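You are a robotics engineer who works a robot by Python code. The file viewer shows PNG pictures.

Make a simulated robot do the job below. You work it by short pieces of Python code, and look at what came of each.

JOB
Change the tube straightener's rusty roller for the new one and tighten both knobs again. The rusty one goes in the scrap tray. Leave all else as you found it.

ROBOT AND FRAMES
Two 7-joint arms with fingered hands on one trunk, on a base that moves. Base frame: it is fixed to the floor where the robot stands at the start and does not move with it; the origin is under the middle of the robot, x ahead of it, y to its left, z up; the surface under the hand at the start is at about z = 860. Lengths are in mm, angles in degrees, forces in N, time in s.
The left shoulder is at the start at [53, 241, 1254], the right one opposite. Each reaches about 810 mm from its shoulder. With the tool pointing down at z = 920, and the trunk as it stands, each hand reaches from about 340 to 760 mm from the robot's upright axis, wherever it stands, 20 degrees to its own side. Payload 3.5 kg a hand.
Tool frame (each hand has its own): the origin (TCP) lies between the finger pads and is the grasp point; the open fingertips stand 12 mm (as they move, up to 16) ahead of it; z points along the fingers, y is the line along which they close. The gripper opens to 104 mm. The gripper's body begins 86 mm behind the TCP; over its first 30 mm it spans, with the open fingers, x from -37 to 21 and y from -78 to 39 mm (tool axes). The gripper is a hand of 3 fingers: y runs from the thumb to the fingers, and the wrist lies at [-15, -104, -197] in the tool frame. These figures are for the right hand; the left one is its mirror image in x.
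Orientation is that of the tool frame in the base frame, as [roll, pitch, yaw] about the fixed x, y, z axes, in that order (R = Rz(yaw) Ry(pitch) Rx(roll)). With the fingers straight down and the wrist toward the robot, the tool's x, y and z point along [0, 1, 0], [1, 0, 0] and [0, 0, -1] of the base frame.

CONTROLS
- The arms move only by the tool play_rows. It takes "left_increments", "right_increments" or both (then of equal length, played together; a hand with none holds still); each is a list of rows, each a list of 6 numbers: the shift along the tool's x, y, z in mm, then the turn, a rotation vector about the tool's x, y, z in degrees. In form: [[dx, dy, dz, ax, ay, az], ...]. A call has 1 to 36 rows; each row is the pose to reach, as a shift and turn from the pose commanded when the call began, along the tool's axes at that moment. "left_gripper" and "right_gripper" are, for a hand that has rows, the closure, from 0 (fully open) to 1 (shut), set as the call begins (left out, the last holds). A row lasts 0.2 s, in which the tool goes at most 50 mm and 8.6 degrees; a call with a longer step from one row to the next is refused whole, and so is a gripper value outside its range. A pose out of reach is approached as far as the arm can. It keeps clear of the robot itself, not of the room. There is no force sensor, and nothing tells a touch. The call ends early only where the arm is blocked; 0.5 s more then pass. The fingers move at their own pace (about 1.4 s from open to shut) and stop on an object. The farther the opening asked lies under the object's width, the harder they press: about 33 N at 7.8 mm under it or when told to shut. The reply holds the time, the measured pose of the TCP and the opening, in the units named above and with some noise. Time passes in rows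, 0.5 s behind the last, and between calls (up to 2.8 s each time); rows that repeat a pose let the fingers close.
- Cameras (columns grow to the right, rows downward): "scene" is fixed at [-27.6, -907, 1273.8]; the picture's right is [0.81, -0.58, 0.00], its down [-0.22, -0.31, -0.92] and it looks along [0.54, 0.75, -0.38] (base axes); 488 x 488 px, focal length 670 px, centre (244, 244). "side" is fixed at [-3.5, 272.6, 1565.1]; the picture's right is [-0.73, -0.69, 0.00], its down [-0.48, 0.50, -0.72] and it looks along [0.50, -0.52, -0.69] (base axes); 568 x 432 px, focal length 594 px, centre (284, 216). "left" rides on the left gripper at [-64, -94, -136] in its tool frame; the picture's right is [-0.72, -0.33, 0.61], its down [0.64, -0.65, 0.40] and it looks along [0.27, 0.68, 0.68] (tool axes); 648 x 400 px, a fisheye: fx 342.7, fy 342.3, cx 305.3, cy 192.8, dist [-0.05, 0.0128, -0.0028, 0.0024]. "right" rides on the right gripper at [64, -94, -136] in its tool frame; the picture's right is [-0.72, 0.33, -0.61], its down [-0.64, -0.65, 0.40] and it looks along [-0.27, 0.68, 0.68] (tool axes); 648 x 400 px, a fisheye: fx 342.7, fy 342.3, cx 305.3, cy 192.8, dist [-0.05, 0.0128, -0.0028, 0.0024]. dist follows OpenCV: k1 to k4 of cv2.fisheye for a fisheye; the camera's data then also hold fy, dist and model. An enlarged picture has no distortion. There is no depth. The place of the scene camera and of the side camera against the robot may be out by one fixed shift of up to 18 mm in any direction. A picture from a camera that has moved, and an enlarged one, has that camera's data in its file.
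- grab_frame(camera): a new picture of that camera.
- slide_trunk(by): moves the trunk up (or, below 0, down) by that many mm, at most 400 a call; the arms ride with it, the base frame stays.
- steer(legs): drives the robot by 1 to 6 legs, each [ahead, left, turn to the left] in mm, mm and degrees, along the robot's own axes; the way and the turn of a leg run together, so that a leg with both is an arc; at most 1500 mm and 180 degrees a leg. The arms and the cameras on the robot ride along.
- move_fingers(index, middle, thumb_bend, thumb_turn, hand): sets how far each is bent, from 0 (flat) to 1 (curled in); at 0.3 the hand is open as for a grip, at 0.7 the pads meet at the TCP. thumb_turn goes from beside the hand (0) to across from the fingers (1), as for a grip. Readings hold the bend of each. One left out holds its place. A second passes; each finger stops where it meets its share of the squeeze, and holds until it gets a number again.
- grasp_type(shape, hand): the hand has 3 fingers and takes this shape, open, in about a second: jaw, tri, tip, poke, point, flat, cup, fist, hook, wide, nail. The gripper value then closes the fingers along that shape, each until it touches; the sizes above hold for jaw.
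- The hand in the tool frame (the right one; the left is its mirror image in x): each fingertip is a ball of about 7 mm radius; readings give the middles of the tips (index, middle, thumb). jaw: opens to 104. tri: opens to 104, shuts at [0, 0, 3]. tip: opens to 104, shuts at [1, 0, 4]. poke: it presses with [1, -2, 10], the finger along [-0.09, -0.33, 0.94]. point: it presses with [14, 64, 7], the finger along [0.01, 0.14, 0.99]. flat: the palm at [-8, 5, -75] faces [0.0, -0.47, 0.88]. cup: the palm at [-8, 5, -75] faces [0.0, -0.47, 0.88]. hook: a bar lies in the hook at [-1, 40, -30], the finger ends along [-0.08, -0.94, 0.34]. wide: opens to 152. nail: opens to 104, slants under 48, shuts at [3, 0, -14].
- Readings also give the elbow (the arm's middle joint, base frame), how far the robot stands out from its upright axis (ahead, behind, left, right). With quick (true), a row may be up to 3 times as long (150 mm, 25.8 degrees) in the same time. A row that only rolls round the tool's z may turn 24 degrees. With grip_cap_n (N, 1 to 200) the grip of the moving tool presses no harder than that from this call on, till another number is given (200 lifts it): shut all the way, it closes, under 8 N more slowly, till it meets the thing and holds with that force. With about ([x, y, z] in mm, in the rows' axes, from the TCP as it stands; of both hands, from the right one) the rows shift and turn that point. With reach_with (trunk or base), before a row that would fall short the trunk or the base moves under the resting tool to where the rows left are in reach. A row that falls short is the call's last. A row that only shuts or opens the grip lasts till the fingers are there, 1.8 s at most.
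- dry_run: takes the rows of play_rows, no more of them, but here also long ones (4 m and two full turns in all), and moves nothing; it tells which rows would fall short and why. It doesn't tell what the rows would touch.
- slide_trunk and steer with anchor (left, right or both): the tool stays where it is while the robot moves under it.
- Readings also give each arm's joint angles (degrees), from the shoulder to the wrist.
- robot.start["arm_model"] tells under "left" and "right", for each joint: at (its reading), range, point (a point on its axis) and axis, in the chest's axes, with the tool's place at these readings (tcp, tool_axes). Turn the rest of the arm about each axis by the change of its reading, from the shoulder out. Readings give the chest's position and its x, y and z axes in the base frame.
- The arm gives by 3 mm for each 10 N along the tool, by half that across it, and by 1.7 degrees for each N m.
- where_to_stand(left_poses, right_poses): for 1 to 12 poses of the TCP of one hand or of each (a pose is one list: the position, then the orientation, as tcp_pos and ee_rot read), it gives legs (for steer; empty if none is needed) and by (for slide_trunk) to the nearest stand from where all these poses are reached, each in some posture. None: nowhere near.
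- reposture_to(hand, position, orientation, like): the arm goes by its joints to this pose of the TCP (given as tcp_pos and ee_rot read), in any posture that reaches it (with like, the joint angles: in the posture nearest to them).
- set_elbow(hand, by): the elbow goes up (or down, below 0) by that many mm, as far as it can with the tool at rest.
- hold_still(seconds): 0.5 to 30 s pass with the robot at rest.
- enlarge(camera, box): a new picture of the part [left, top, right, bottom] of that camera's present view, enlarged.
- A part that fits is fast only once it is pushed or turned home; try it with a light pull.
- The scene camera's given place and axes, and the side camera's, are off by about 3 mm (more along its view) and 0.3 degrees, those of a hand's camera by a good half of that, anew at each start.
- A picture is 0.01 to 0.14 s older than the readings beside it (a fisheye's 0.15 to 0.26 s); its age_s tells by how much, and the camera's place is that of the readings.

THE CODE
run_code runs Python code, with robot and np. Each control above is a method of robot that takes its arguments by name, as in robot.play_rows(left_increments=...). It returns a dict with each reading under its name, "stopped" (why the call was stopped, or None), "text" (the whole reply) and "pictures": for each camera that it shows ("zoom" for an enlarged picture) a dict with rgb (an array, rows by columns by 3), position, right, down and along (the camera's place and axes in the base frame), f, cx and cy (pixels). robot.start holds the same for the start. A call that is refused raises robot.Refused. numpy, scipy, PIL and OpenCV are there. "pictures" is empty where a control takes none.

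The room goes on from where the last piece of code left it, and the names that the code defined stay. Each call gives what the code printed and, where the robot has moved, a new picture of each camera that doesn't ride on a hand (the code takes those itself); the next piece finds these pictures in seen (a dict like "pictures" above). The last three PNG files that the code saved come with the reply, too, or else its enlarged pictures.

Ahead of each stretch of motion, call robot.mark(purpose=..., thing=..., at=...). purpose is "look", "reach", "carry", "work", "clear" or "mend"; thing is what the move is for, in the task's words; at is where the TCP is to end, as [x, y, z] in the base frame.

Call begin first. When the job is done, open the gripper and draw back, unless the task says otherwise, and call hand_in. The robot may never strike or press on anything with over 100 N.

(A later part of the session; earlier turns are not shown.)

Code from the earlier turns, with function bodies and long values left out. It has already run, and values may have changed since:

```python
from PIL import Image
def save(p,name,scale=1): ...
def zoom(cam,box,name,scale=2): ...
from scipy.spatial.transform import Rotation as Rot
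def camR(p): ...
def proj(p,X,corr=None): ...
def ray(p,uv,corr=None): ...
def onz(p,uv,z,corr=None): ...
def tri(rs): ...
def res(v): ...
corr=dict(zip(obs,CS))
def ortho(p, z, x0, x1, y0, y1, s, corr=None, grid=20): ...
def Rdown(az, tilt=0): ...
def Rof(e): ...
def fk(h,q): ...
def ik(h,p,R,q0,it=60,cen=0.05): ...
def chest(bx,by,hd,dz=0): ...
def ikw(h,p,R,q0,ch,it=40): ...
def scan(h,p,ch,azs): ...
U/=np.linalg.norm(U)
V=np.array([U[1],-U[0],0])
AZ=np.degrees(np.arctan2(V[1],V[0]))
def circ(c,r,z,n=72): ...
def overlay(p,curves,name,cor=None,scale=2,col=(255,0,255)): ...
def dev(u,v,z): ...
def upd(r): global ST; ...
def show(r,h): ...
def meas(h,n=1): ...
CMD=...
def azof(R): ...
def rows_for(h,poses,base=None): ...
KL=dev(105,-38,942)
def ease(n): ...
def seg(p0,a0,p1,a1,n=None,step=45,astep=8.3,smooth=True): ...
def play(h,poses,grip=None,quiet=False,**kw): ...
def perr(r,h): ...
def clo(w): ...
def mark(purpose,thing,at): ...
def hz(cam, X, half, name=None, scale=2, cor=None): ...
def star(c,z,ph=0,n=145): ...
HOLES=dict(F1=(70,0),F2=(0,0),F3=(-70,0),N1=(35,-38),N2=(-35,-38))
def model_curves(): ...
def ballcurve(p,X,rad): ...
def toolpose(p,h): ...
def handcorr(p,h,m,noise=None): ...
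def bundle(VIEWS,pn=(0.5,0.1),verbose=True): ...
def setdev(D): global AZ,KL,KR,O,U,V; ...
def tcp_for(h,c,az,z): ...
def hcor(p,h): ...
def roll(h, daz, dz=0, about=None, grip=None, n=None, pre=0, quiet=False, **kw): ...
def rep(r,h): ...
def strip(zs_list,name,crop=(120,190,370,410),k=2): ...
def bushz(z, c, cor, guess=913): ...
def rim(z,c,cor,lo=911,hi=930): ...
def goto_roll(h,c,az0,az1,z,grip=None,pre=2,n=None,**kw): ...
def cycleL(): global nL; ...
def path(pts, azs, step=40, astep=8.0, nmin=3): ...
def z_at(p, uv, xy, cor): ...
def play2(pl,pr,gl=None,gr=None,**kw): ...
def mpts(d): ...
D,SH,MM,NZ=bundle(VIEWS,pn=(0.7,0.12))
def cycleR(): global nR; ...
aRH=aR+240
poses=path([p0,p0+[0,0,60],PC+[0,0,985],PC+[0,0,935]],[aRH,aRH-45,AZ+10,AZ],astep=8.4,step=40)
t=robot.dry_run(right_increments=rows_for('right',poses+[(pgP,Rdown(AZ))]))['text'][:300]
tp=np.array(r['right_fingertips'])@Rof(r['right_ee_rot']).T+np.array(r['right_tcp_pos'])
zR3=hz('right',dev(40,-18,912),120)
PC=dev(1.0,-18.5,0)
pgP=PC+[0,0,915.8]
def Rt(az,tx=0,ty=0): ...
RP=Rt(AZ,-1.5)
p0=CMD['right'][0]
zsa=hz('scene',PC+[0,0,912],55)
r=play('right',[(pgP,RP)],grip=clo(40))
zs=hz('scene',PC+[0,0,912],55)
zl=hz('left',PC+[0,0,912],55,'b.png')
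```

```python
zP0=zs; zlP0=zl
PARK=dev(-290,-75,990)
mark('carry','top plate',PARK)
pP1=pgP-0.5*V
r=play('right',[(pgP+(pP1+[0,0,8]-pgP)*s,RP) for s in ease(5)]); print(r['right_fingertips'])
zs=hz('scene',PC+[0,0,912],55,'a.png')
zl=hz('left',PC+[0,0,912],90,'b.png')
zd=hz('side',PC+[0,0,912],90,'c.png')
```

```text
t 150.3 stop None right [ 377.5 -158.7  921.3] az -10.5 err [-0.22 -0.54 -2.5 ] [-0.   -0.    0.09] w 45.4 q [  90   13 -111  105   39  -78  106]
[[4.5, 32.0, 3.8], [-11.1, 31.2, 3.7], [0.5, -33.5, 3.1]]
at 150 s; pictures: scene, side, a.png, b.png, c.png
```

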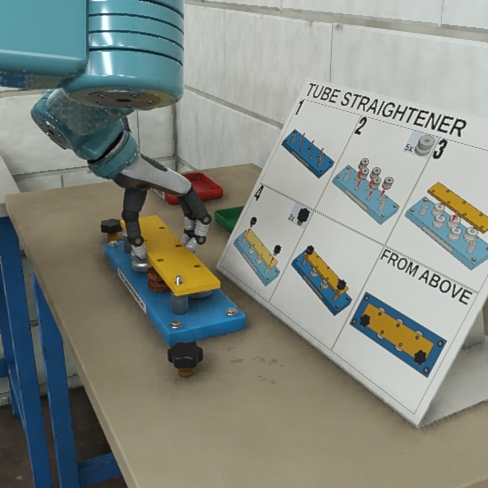

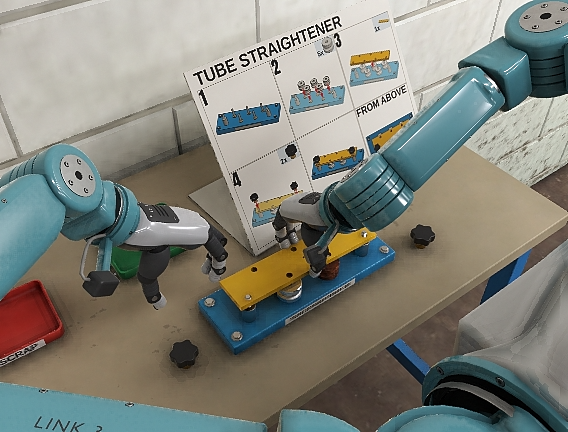

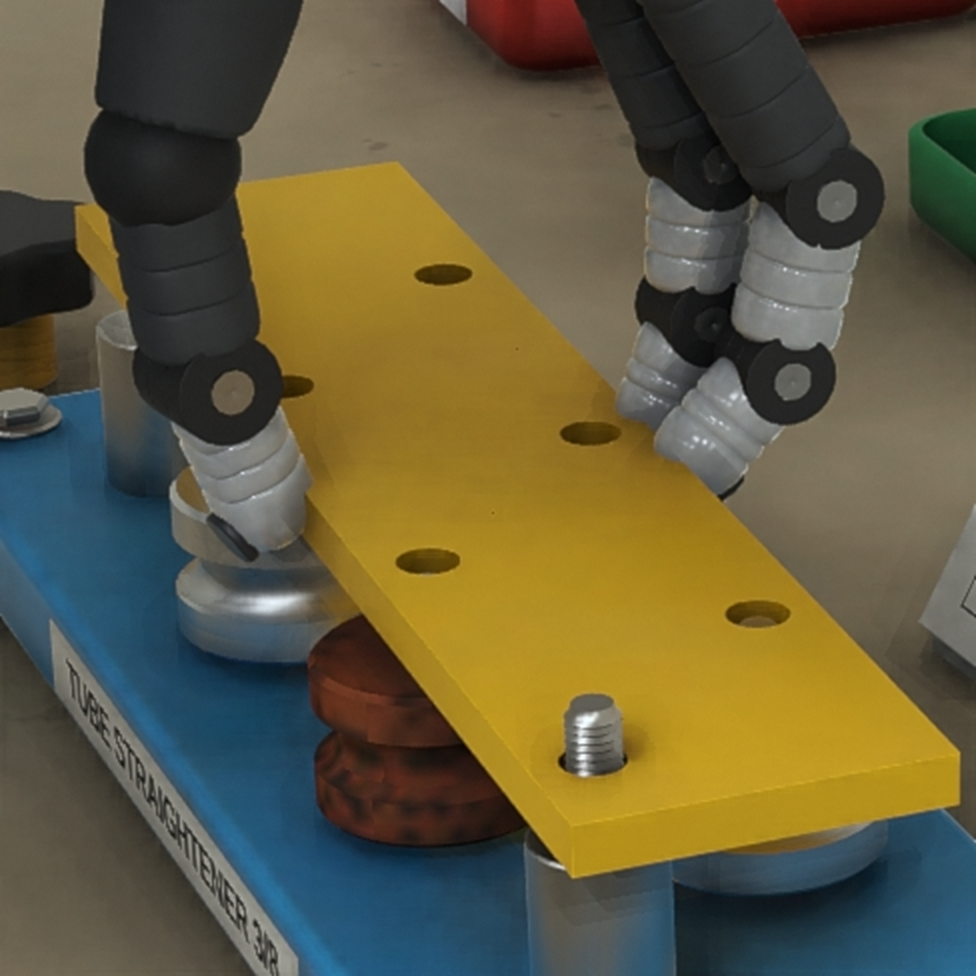

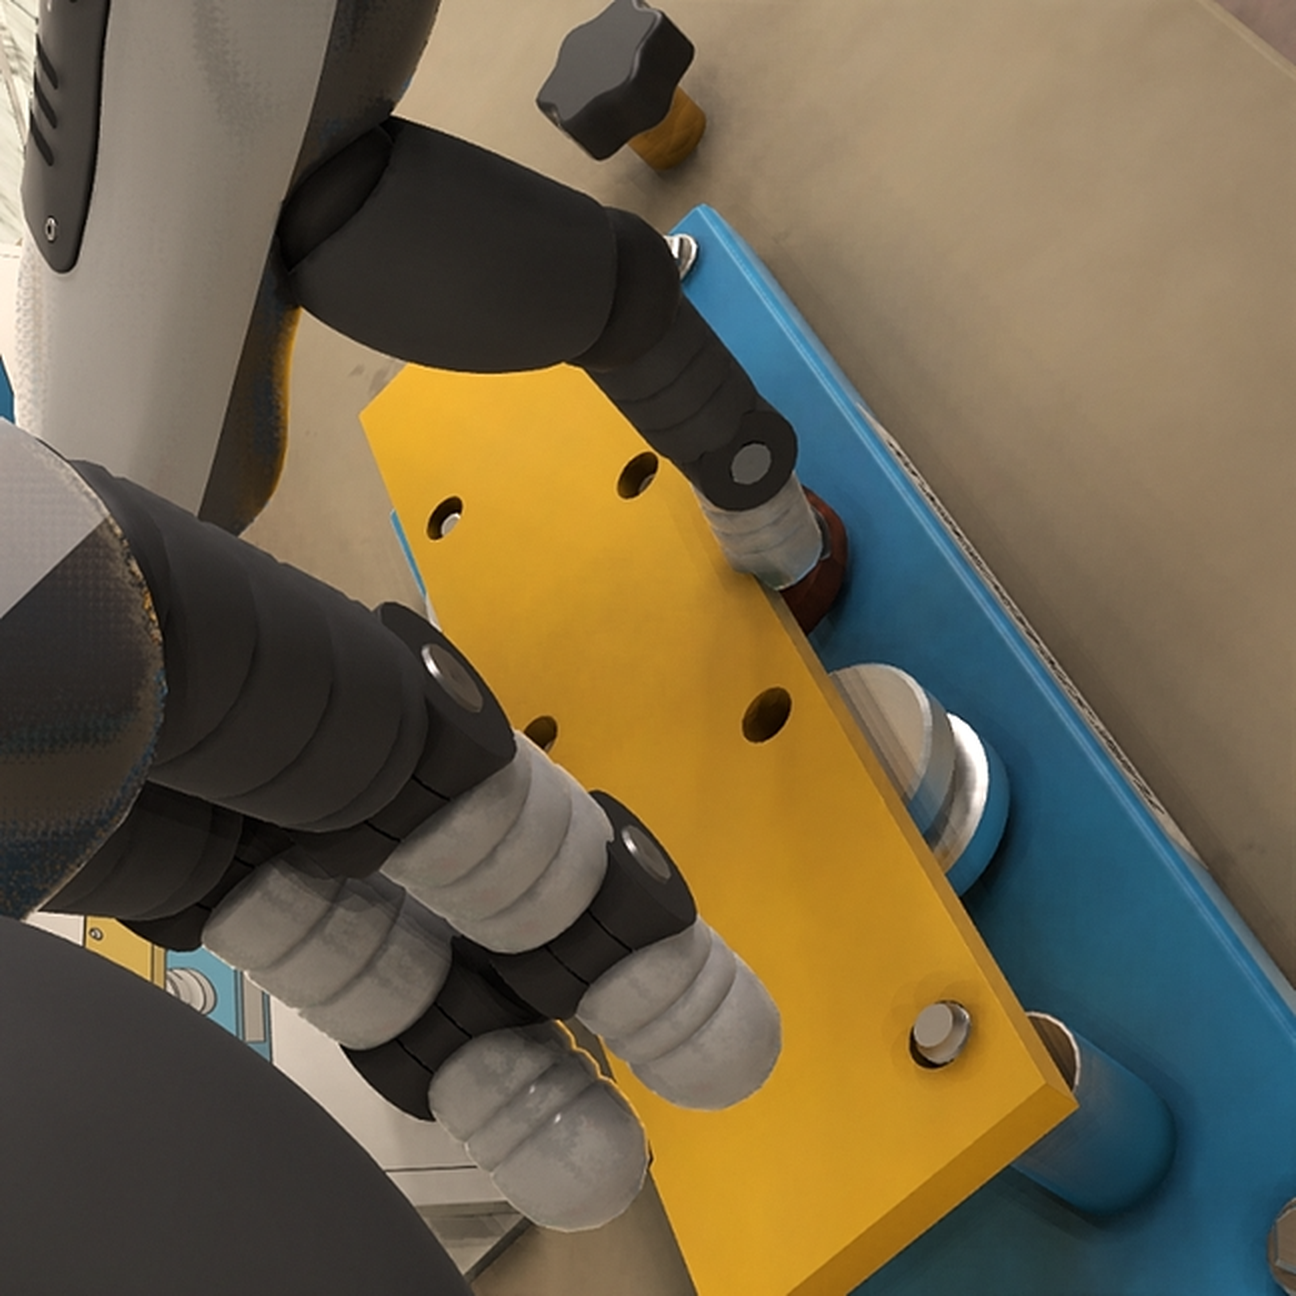

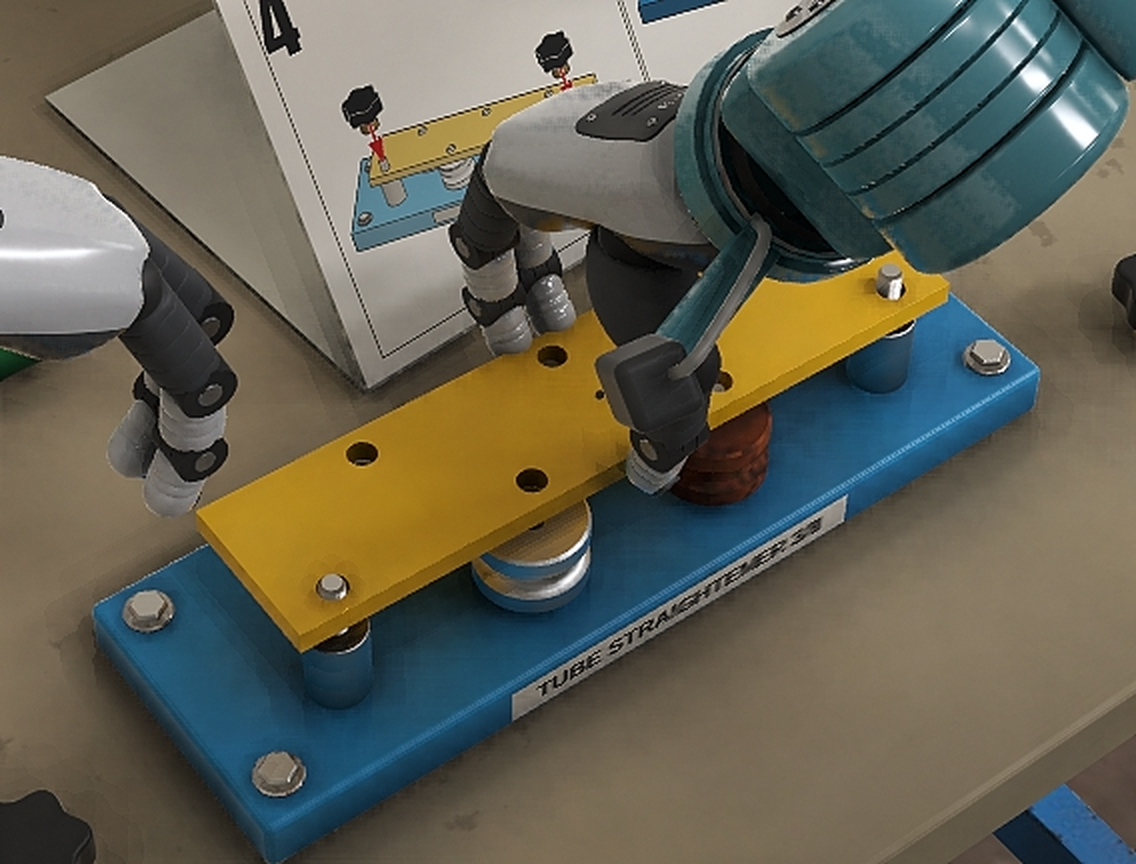

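```python
p0=CMD['right'][0]; pP2=pP1+[0,0,34]
ss=ease(8)
r=play('right',[(p0+(pP2-p0)*s,Rt(AZ,-1.5,-1.5*min(1,s*4))) for s in ss]); print(r['right_fingertips'])
zsP2=hz('scene',PC+[0,0,925],60,'a.png')
zlP2=hz('left',PC+[0,0,925],100,'b.png')
zrP2=hz('right',dev(40,-18,935),130,'c.png')
zdP2=hz('side',PC+[0,0,925],90)
```

```text
t 152.2 stop None right [ 379.2 -156.4  949.1] az -10.6 err [ 1.48  1.76 -0.7 ] [ 0.06 -0.21  0.01] w 45.5 q [  92   13 -108  106   43  -81  104]
[[4.5, 32.0, 3.8], [-11.1, 31.2, 3.7], [-0.1, -33.3, 3.0]]
at 152 s; pictures: scene, side, a.png, b.png, c.png
```

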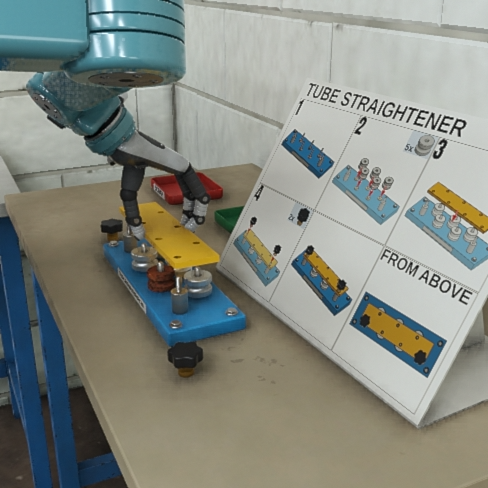

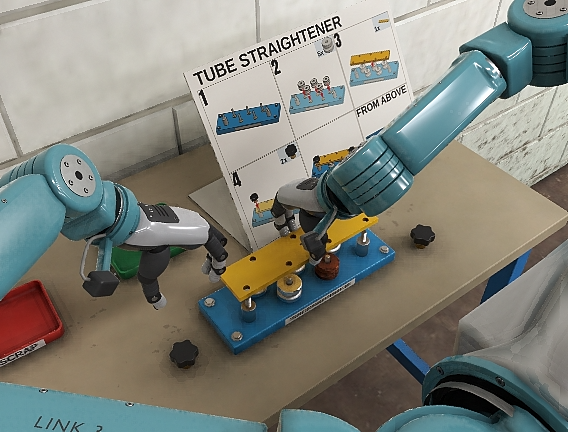

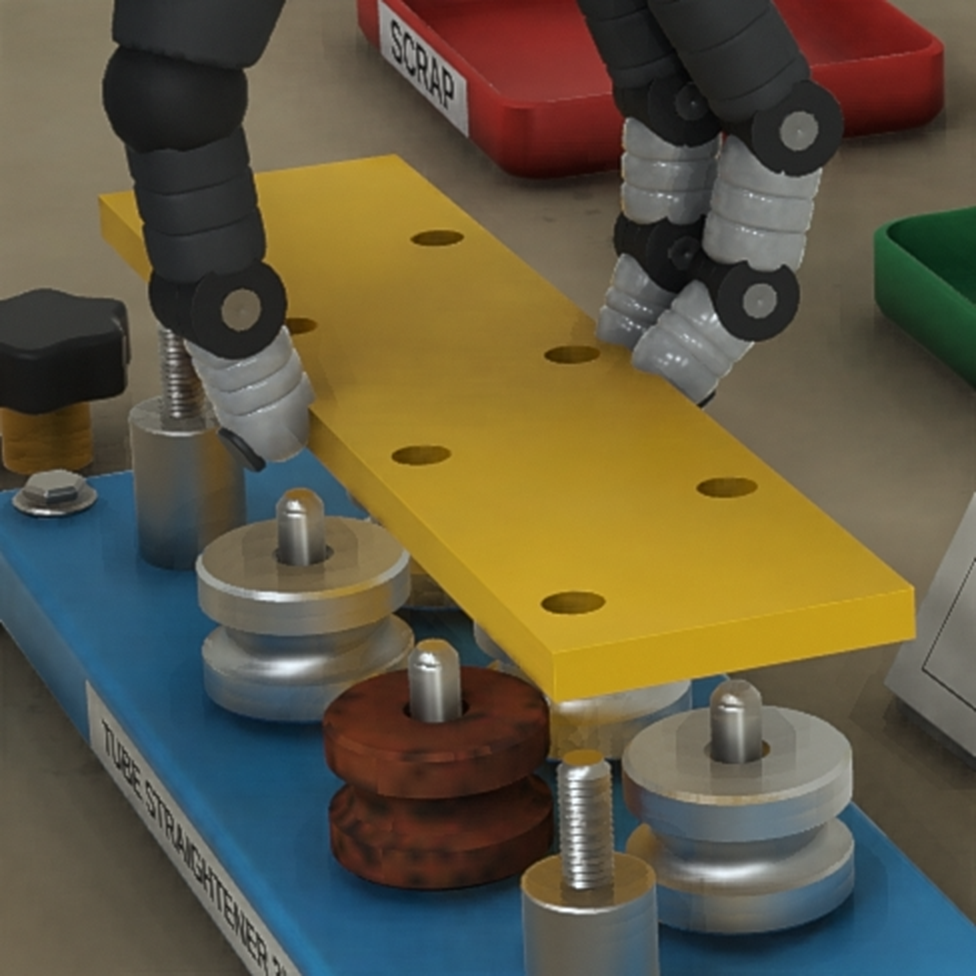

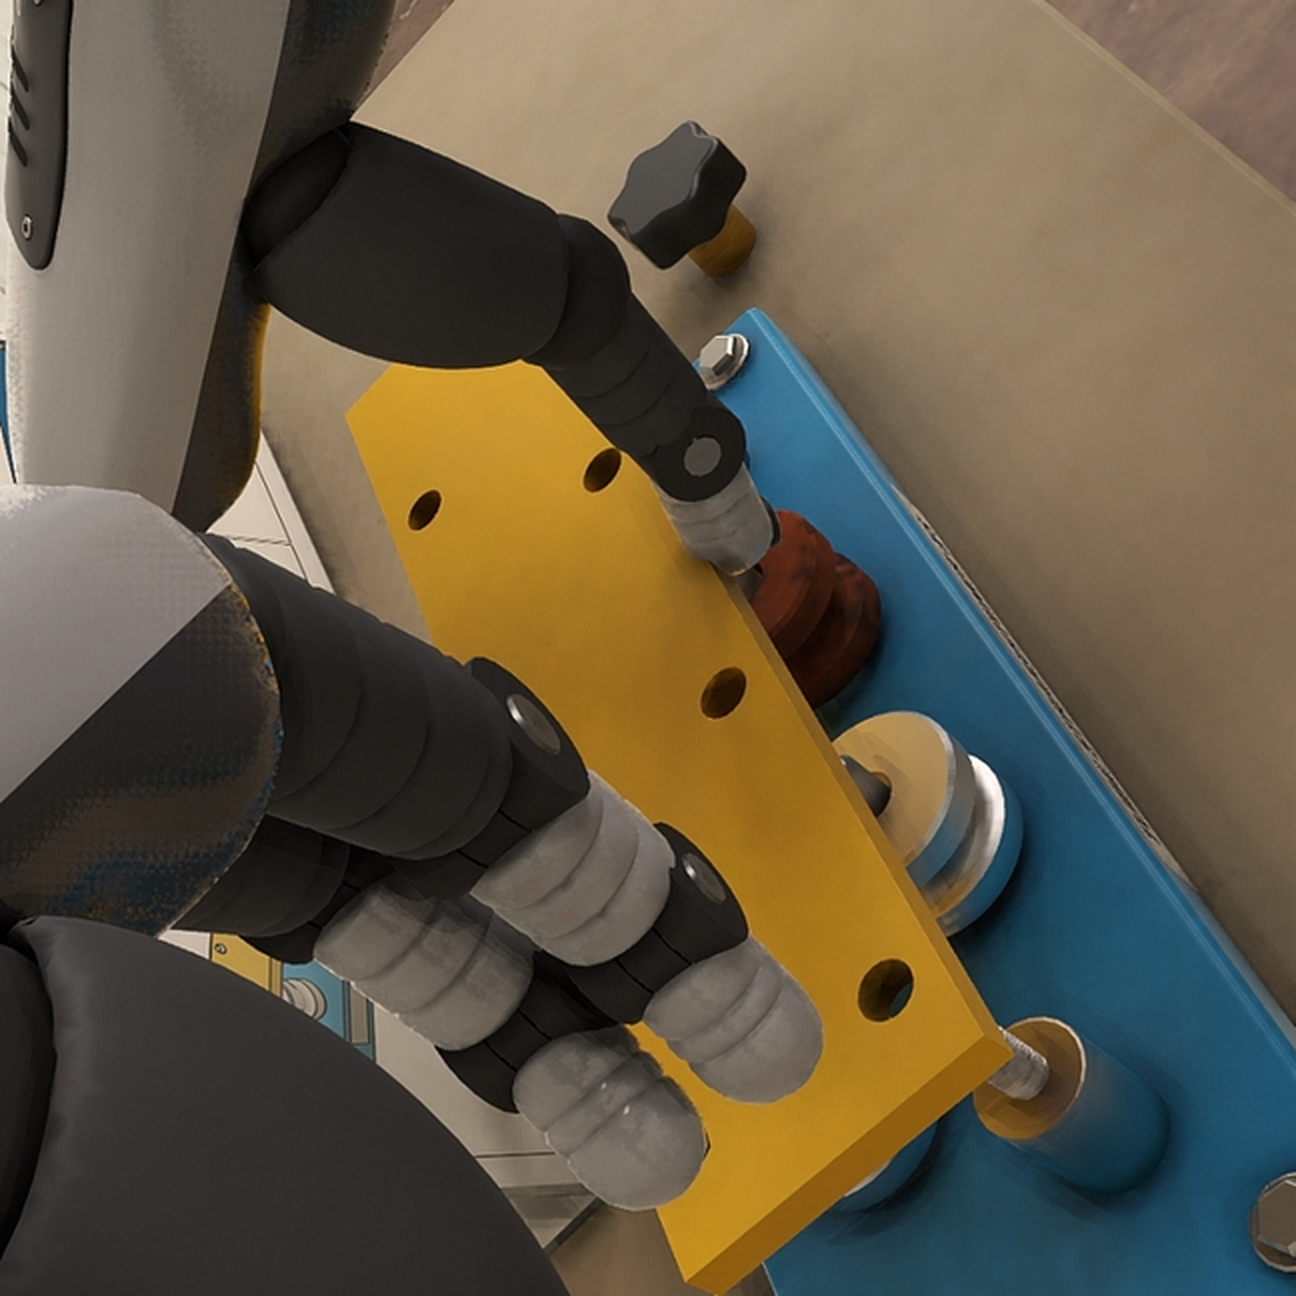

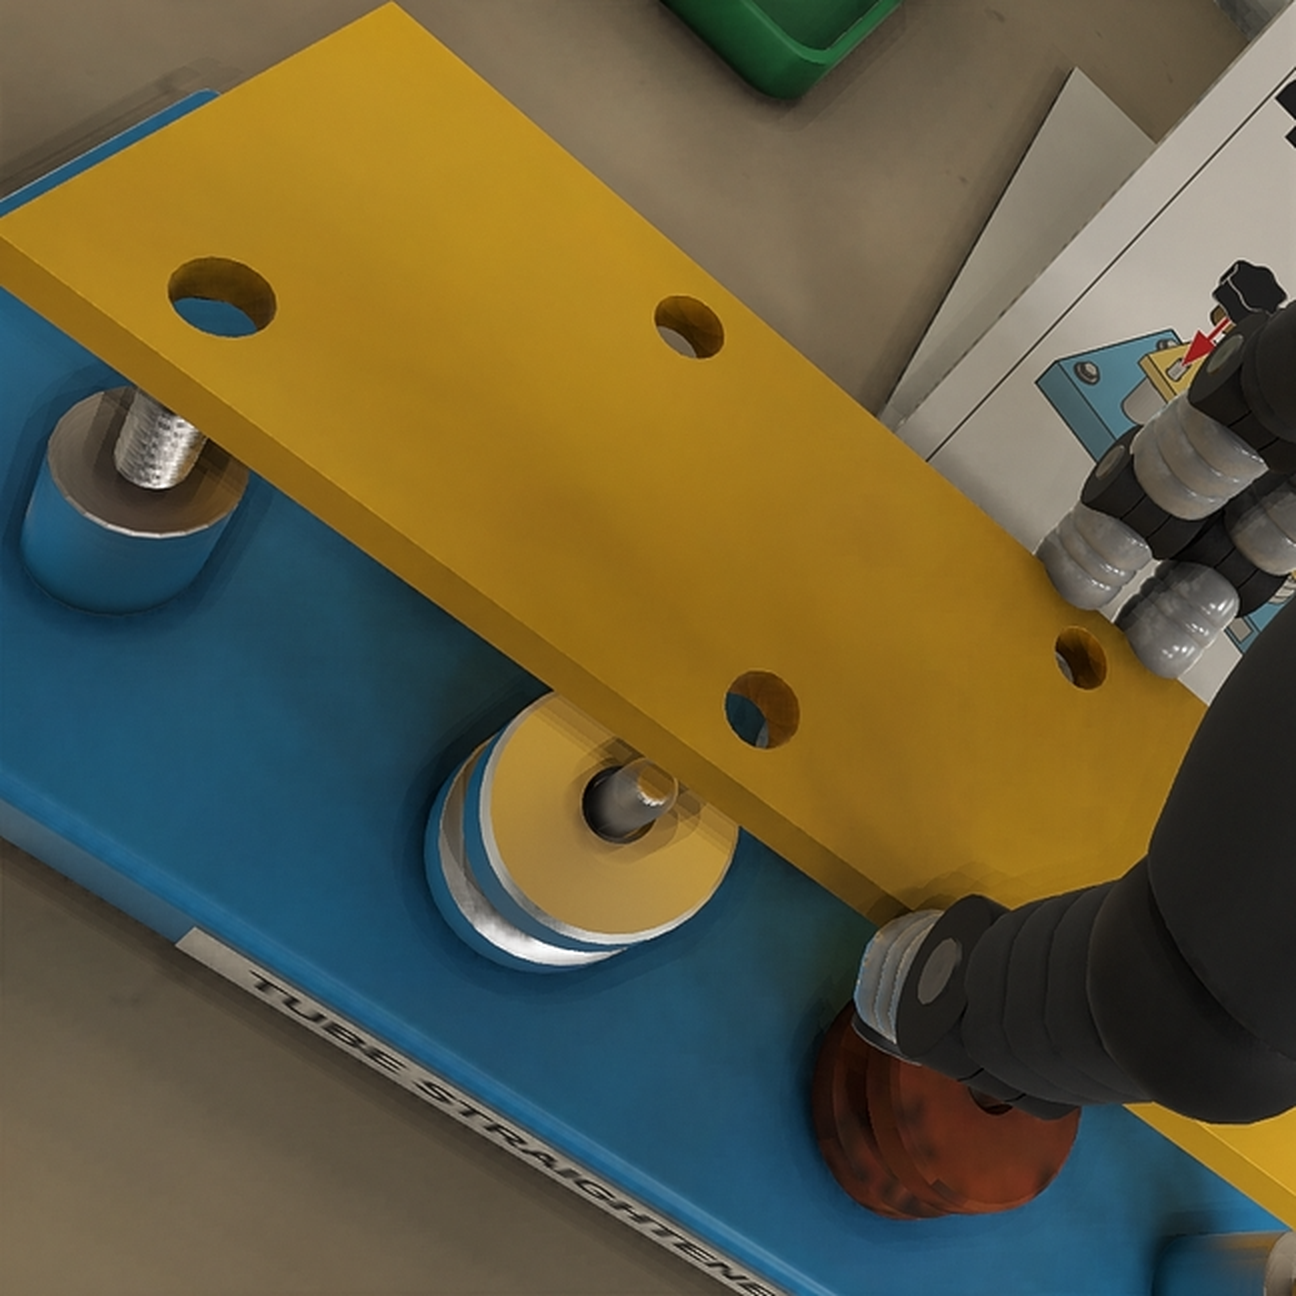

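```python
RPL=Rt(AZ,-1.5,-1.5)
PARK=dev(-350,-35,945)
p0=CMD['right'][0]
pp=path([p0,dev(-60,-22,972),dev(-290,-33,968),PARK],[AZ]*4,step=32)
poses=[(p,RPL) for p,_ in pp]
t=robot.dry_run(right_increments=rows_for('right',poses))['text'][:200]; print(len(poses),t)
if t.startswith('every'):
    mark('carry','top plate',PARK)
    r=play('right',poses); print(r['right_fingertips'])
    zsN=hz('scene',dev(-35,-38,900),45,'a.png')
    zrP3=hz('right',PARK+40*U-[0,0,15],130,'b.png')
    zdN=hz('side',dev(-35,-38,900),40,'c.png')
```

```text
15 every row is in reach
right fingertips at the last pose, as now bent (base frame): [[330.0, -501.0, 942.0], [327.0, -517.0, 942.0], [266.0, -494.0, 941.0]]
t 155.6 stop None right [ 297.8 -499.9  946.8] az -10.5 err [0.31 0.35 1.8 ] [ 0.06 -0.21  0.11] w 45.1 q [ 101   78 -121  122   38  -48   68]
[[4.5, 32.0, 3.8], [-11.1, 31.2, 3.7], [-0.1, -33.3, 3.0]]
at 156 s; pictures: scene, side, a.png, b.png, c.png
```

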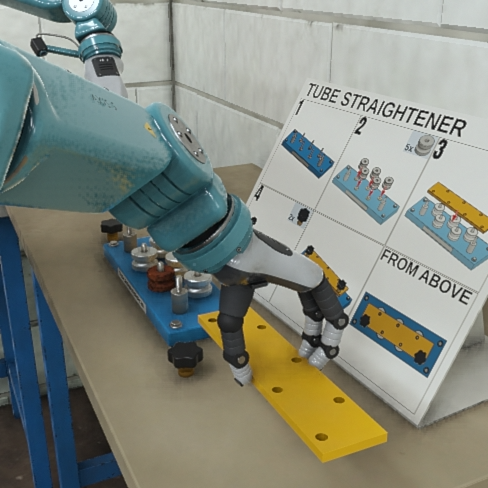

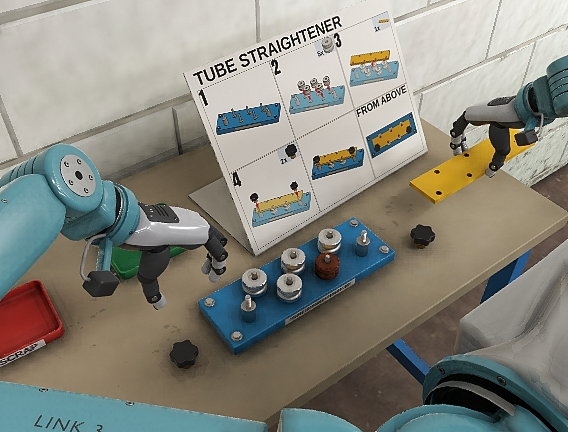

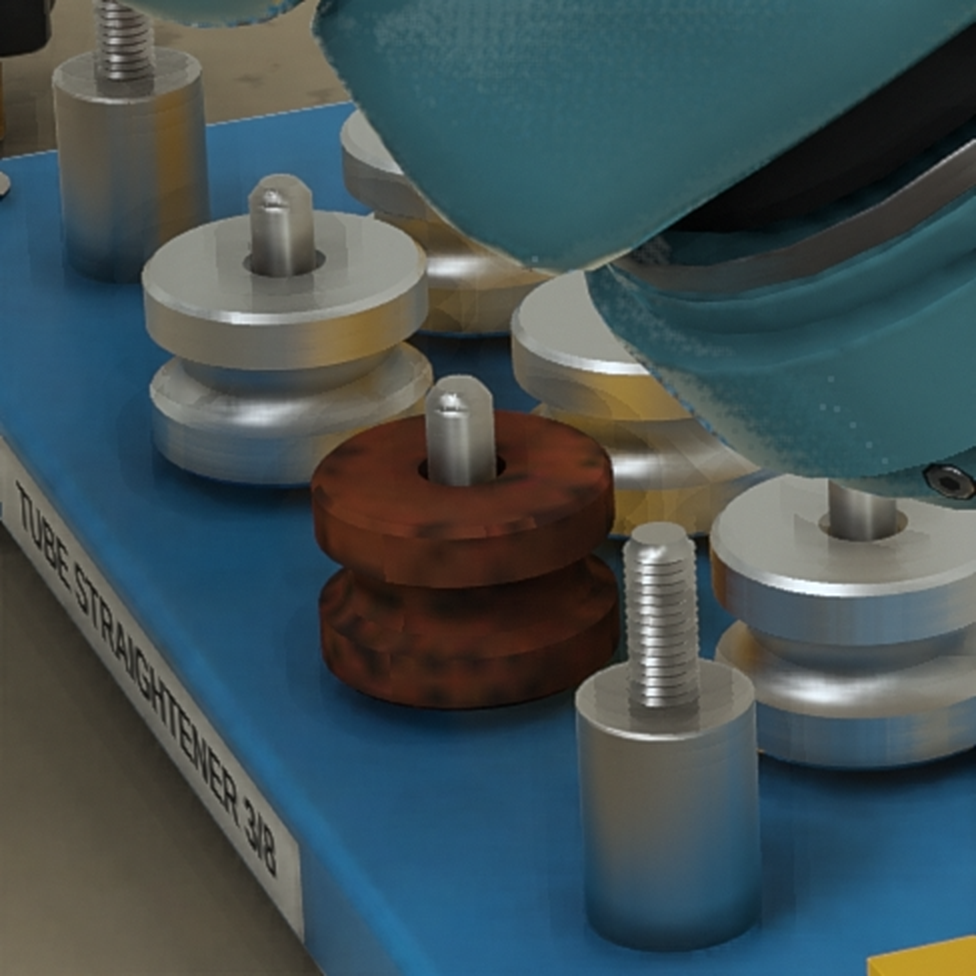

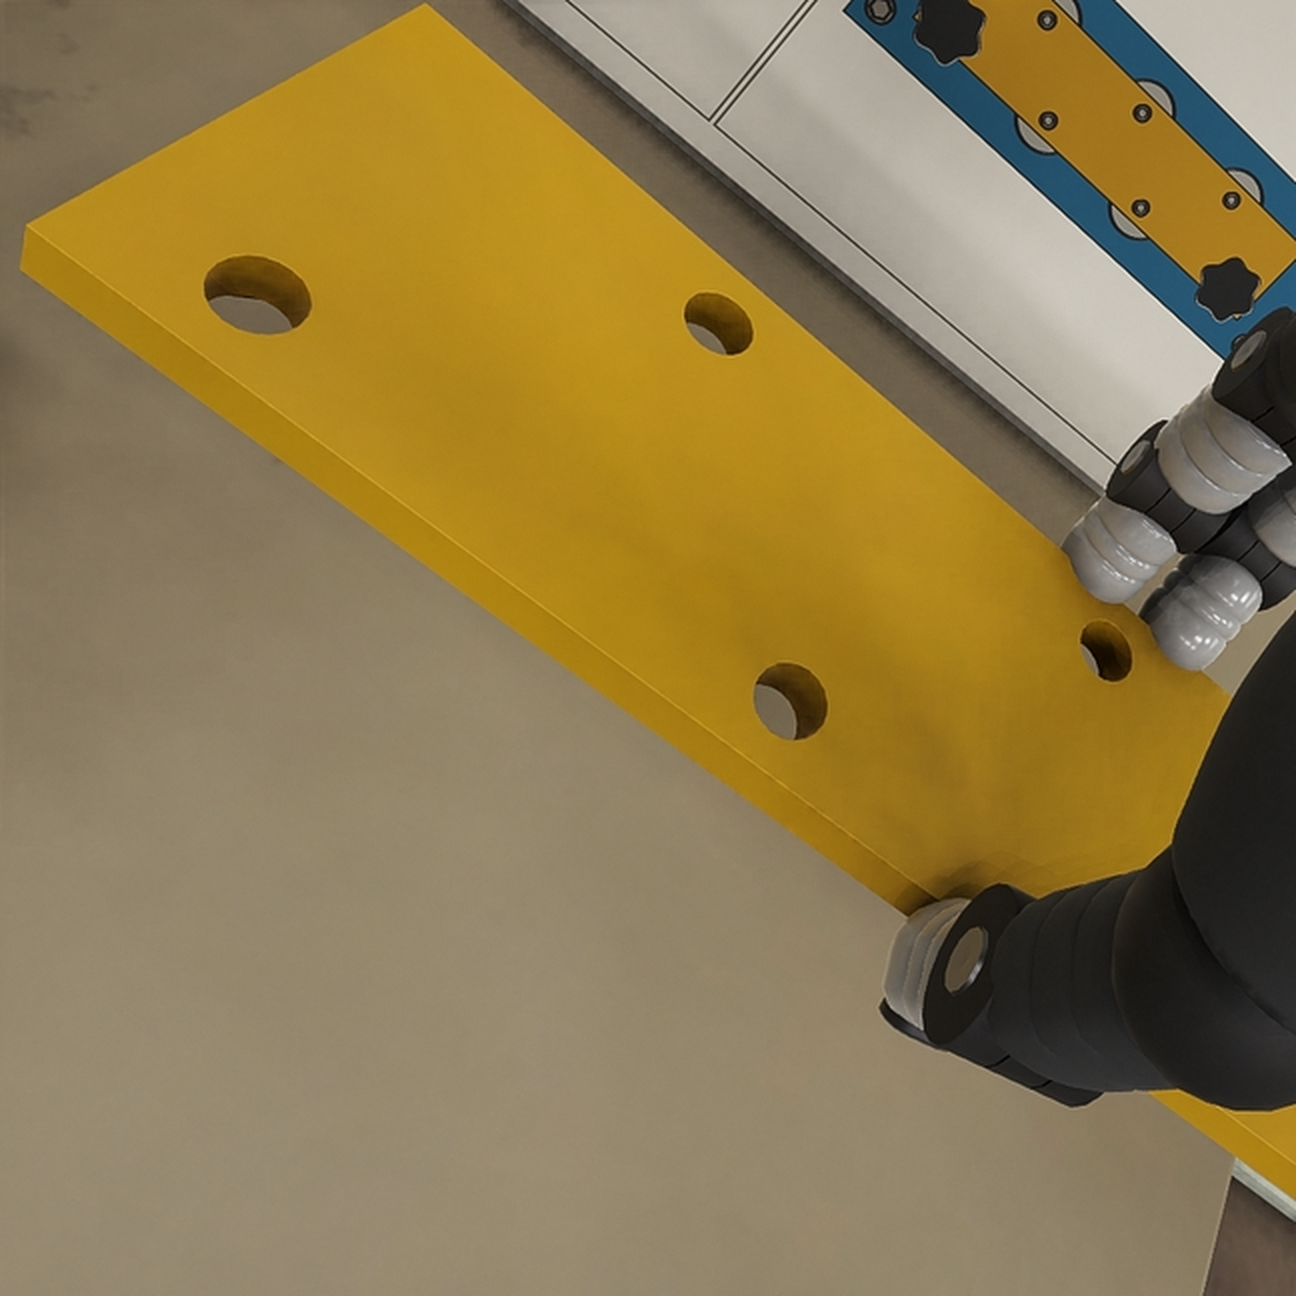

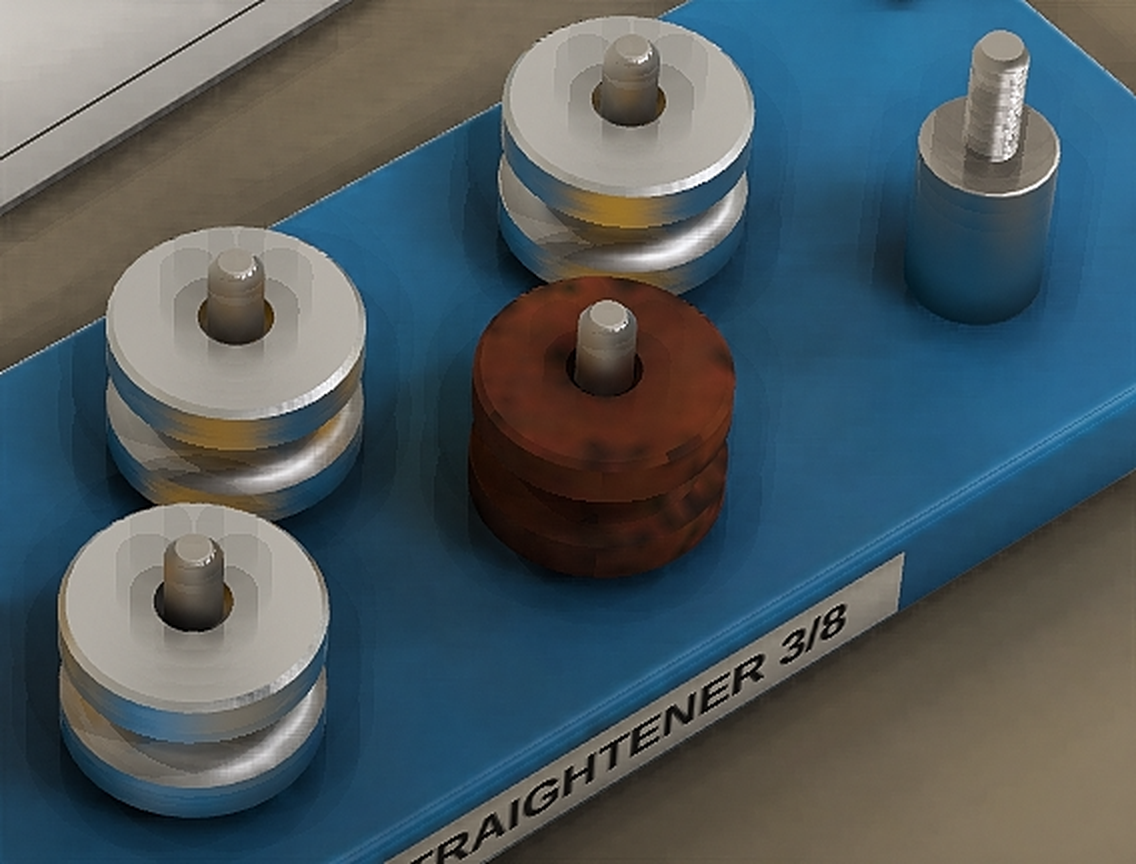

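```python
N2c=mpts(D)['N2'][:2]; print(N2c)
aN=AZ-90
OFFr=np.array([1.0,-0.5,0])   # roller centre in the left tool frame
def tcp_r(c,az,z): return np.array([c[0],c[1],z])-Rdown(az)@OFFr
pgN=tcp_r(N2c,aN,905.7)
mark('reach','rusty roller',pgN)
p0=CMD['left'][0]
poses=path([p0,pgN+[0,0,80],pgN+[0,0,28]],[aN]*3,step=40)
r=play('left',poses,grip=clo(52)); print(r['left_fingertips'],r['chest position'])
zlN=hz('left',np.r_[N2c,905],100)
pins=[circ(dev(u,v*37.63/38,0),2.3,915.2) for u,v in HOLES.values()]+[circ(dev(u,v*37.63/38,0),17,903.5) for u,v in HOLES.values()]
overlay(zlN,pins,'a.png',hcor(zlN,'left'))
tp=np.array(r['left_fingertips'])@Rof(r['left_ee_rot']).T+np.array(r['left_tcp_pos']); print(tp)
zs=hz('scene',np.r_[N2c,910],45); overlay(zs,[ballcurve(zs,t,7) for t in tp]+pins,'b.png',corr['scene'])
zd=hz('side',np.r_[N2c,910],40); overlay(zd,[ballcurve(zd,t,7) for t in tp]+pins,'c.png',corr['side'])
```

```text
[ 352.78 -190.14]
t 157.8 stop None left [ 352.1 -192.1  934.5] az -100.3 err [ 0.39 -1.65  0.8 ] [0.04 0.2  0.29] w 51.9 q [  95   15 -113   85  114  -33  -35]
[[-5.4, 32.9, 3.3], [11.4, 33.9, 4.8], [0.1, -33.0, 2.9]] [-50.2, -78.3, 1256.8]
[[ 340.89 -223.5   931.22]
 [ 357.24 -227.49  929.66]
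 [ 358.09 -159.65  931.6 ]]
at 158 s; pictures: scene, side, a.png, b.png, c.png
```

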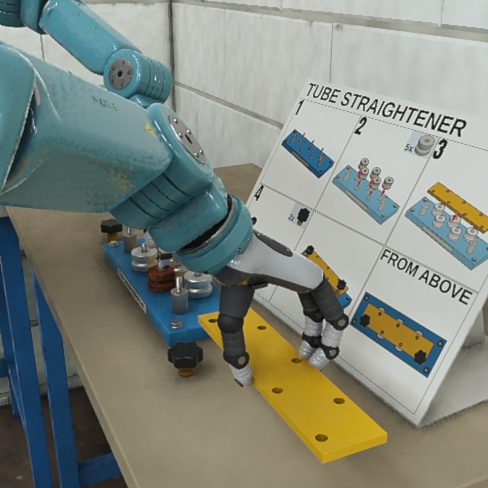

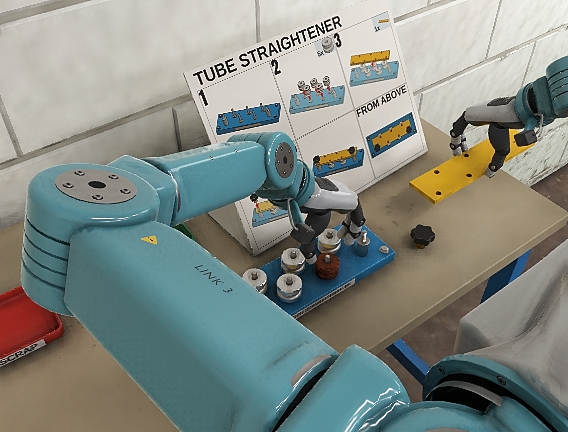

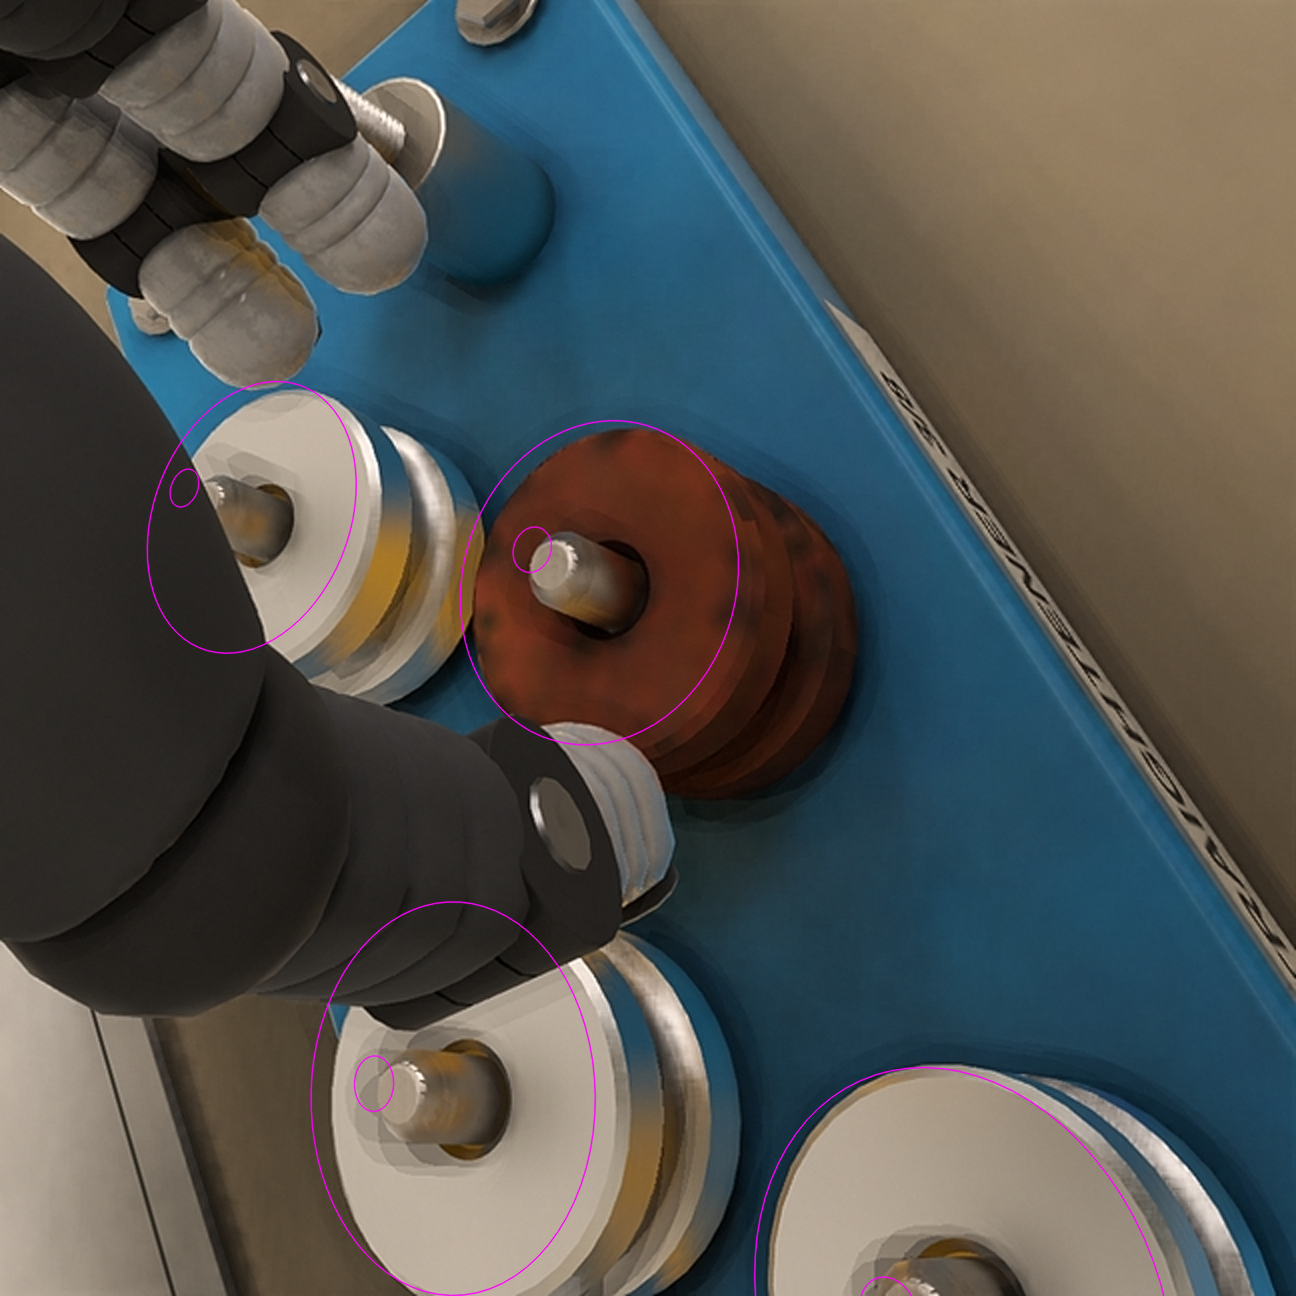

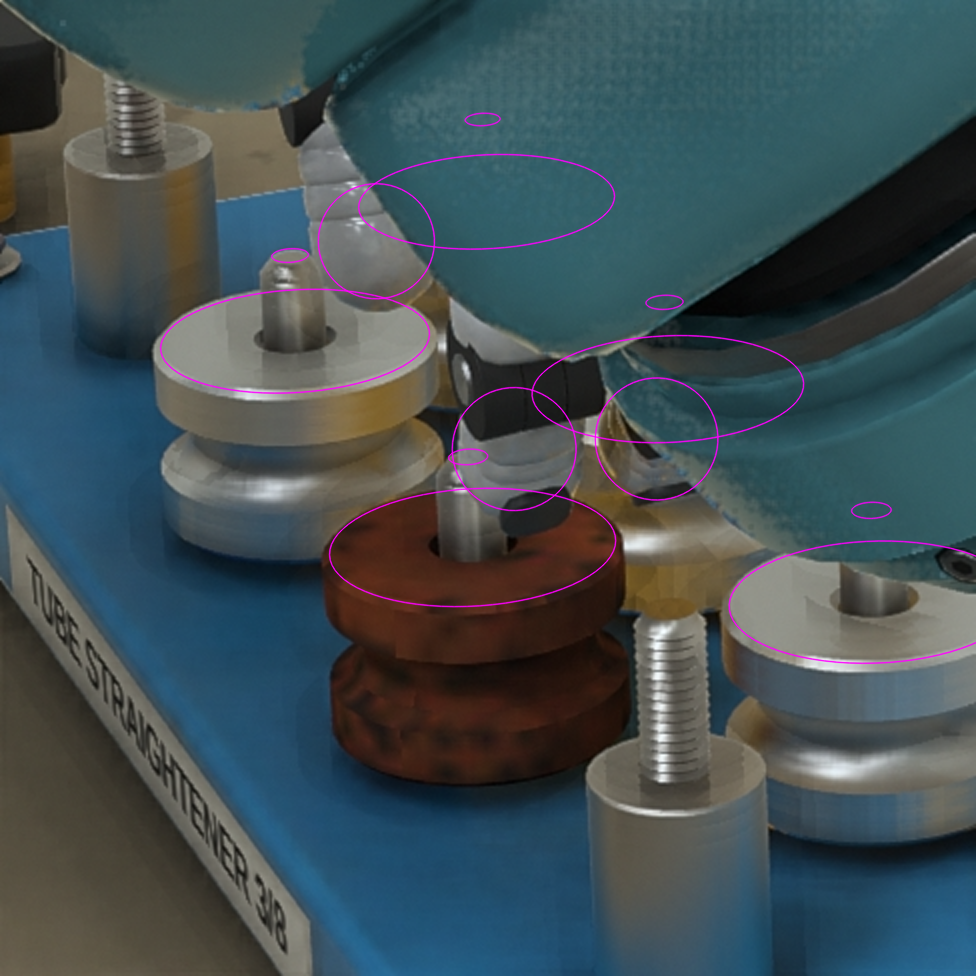

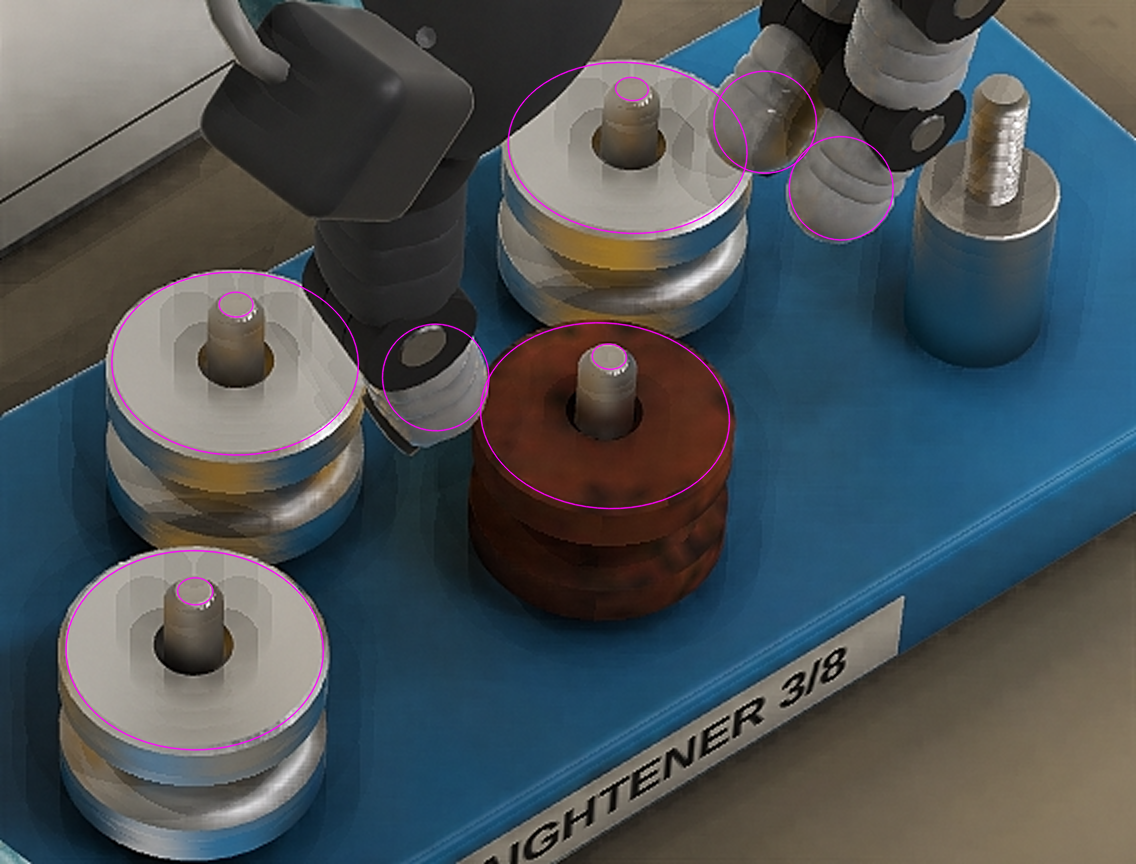

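```python
r=play('left',seg(CMD['left'][0],aN,pgN,aN,n=5))
r=play('left',[CMD['left']],grip=clo(20)); print(r['left_fingertips'])
zlN1=hz('left',np.r_[N2c,903],70,'a.png')
zs=hz('scene',np.r_[N2c,905],45,'b.png')
zd=hz('side',np.r_[N2c,905],40,'c.png')
```

```text
t 159.0 stop None left [ 351.1 -189.5  907.3] az -100.3 err [-0.61  0.95  1.6 ] [0.04 0.2  0.29] w 51.9 q [  91   14 -114   83  112  -32  -37]
t 160.4 stop None left [ 351.4 -189.8  905.8] az -100.3 err [-0.31  0.65  0.1 ] [0.04 0.2  0.29] w 24.2 q [  91   14 -114   83  112  -32  -37]
[[-9.6, 18.8, 3.2], [10.6, 20.2, 4.4], [-0.1, -22.9, 3.0]]
at 160 s; pictures: scene, side, a.png, b.png, c.png
```

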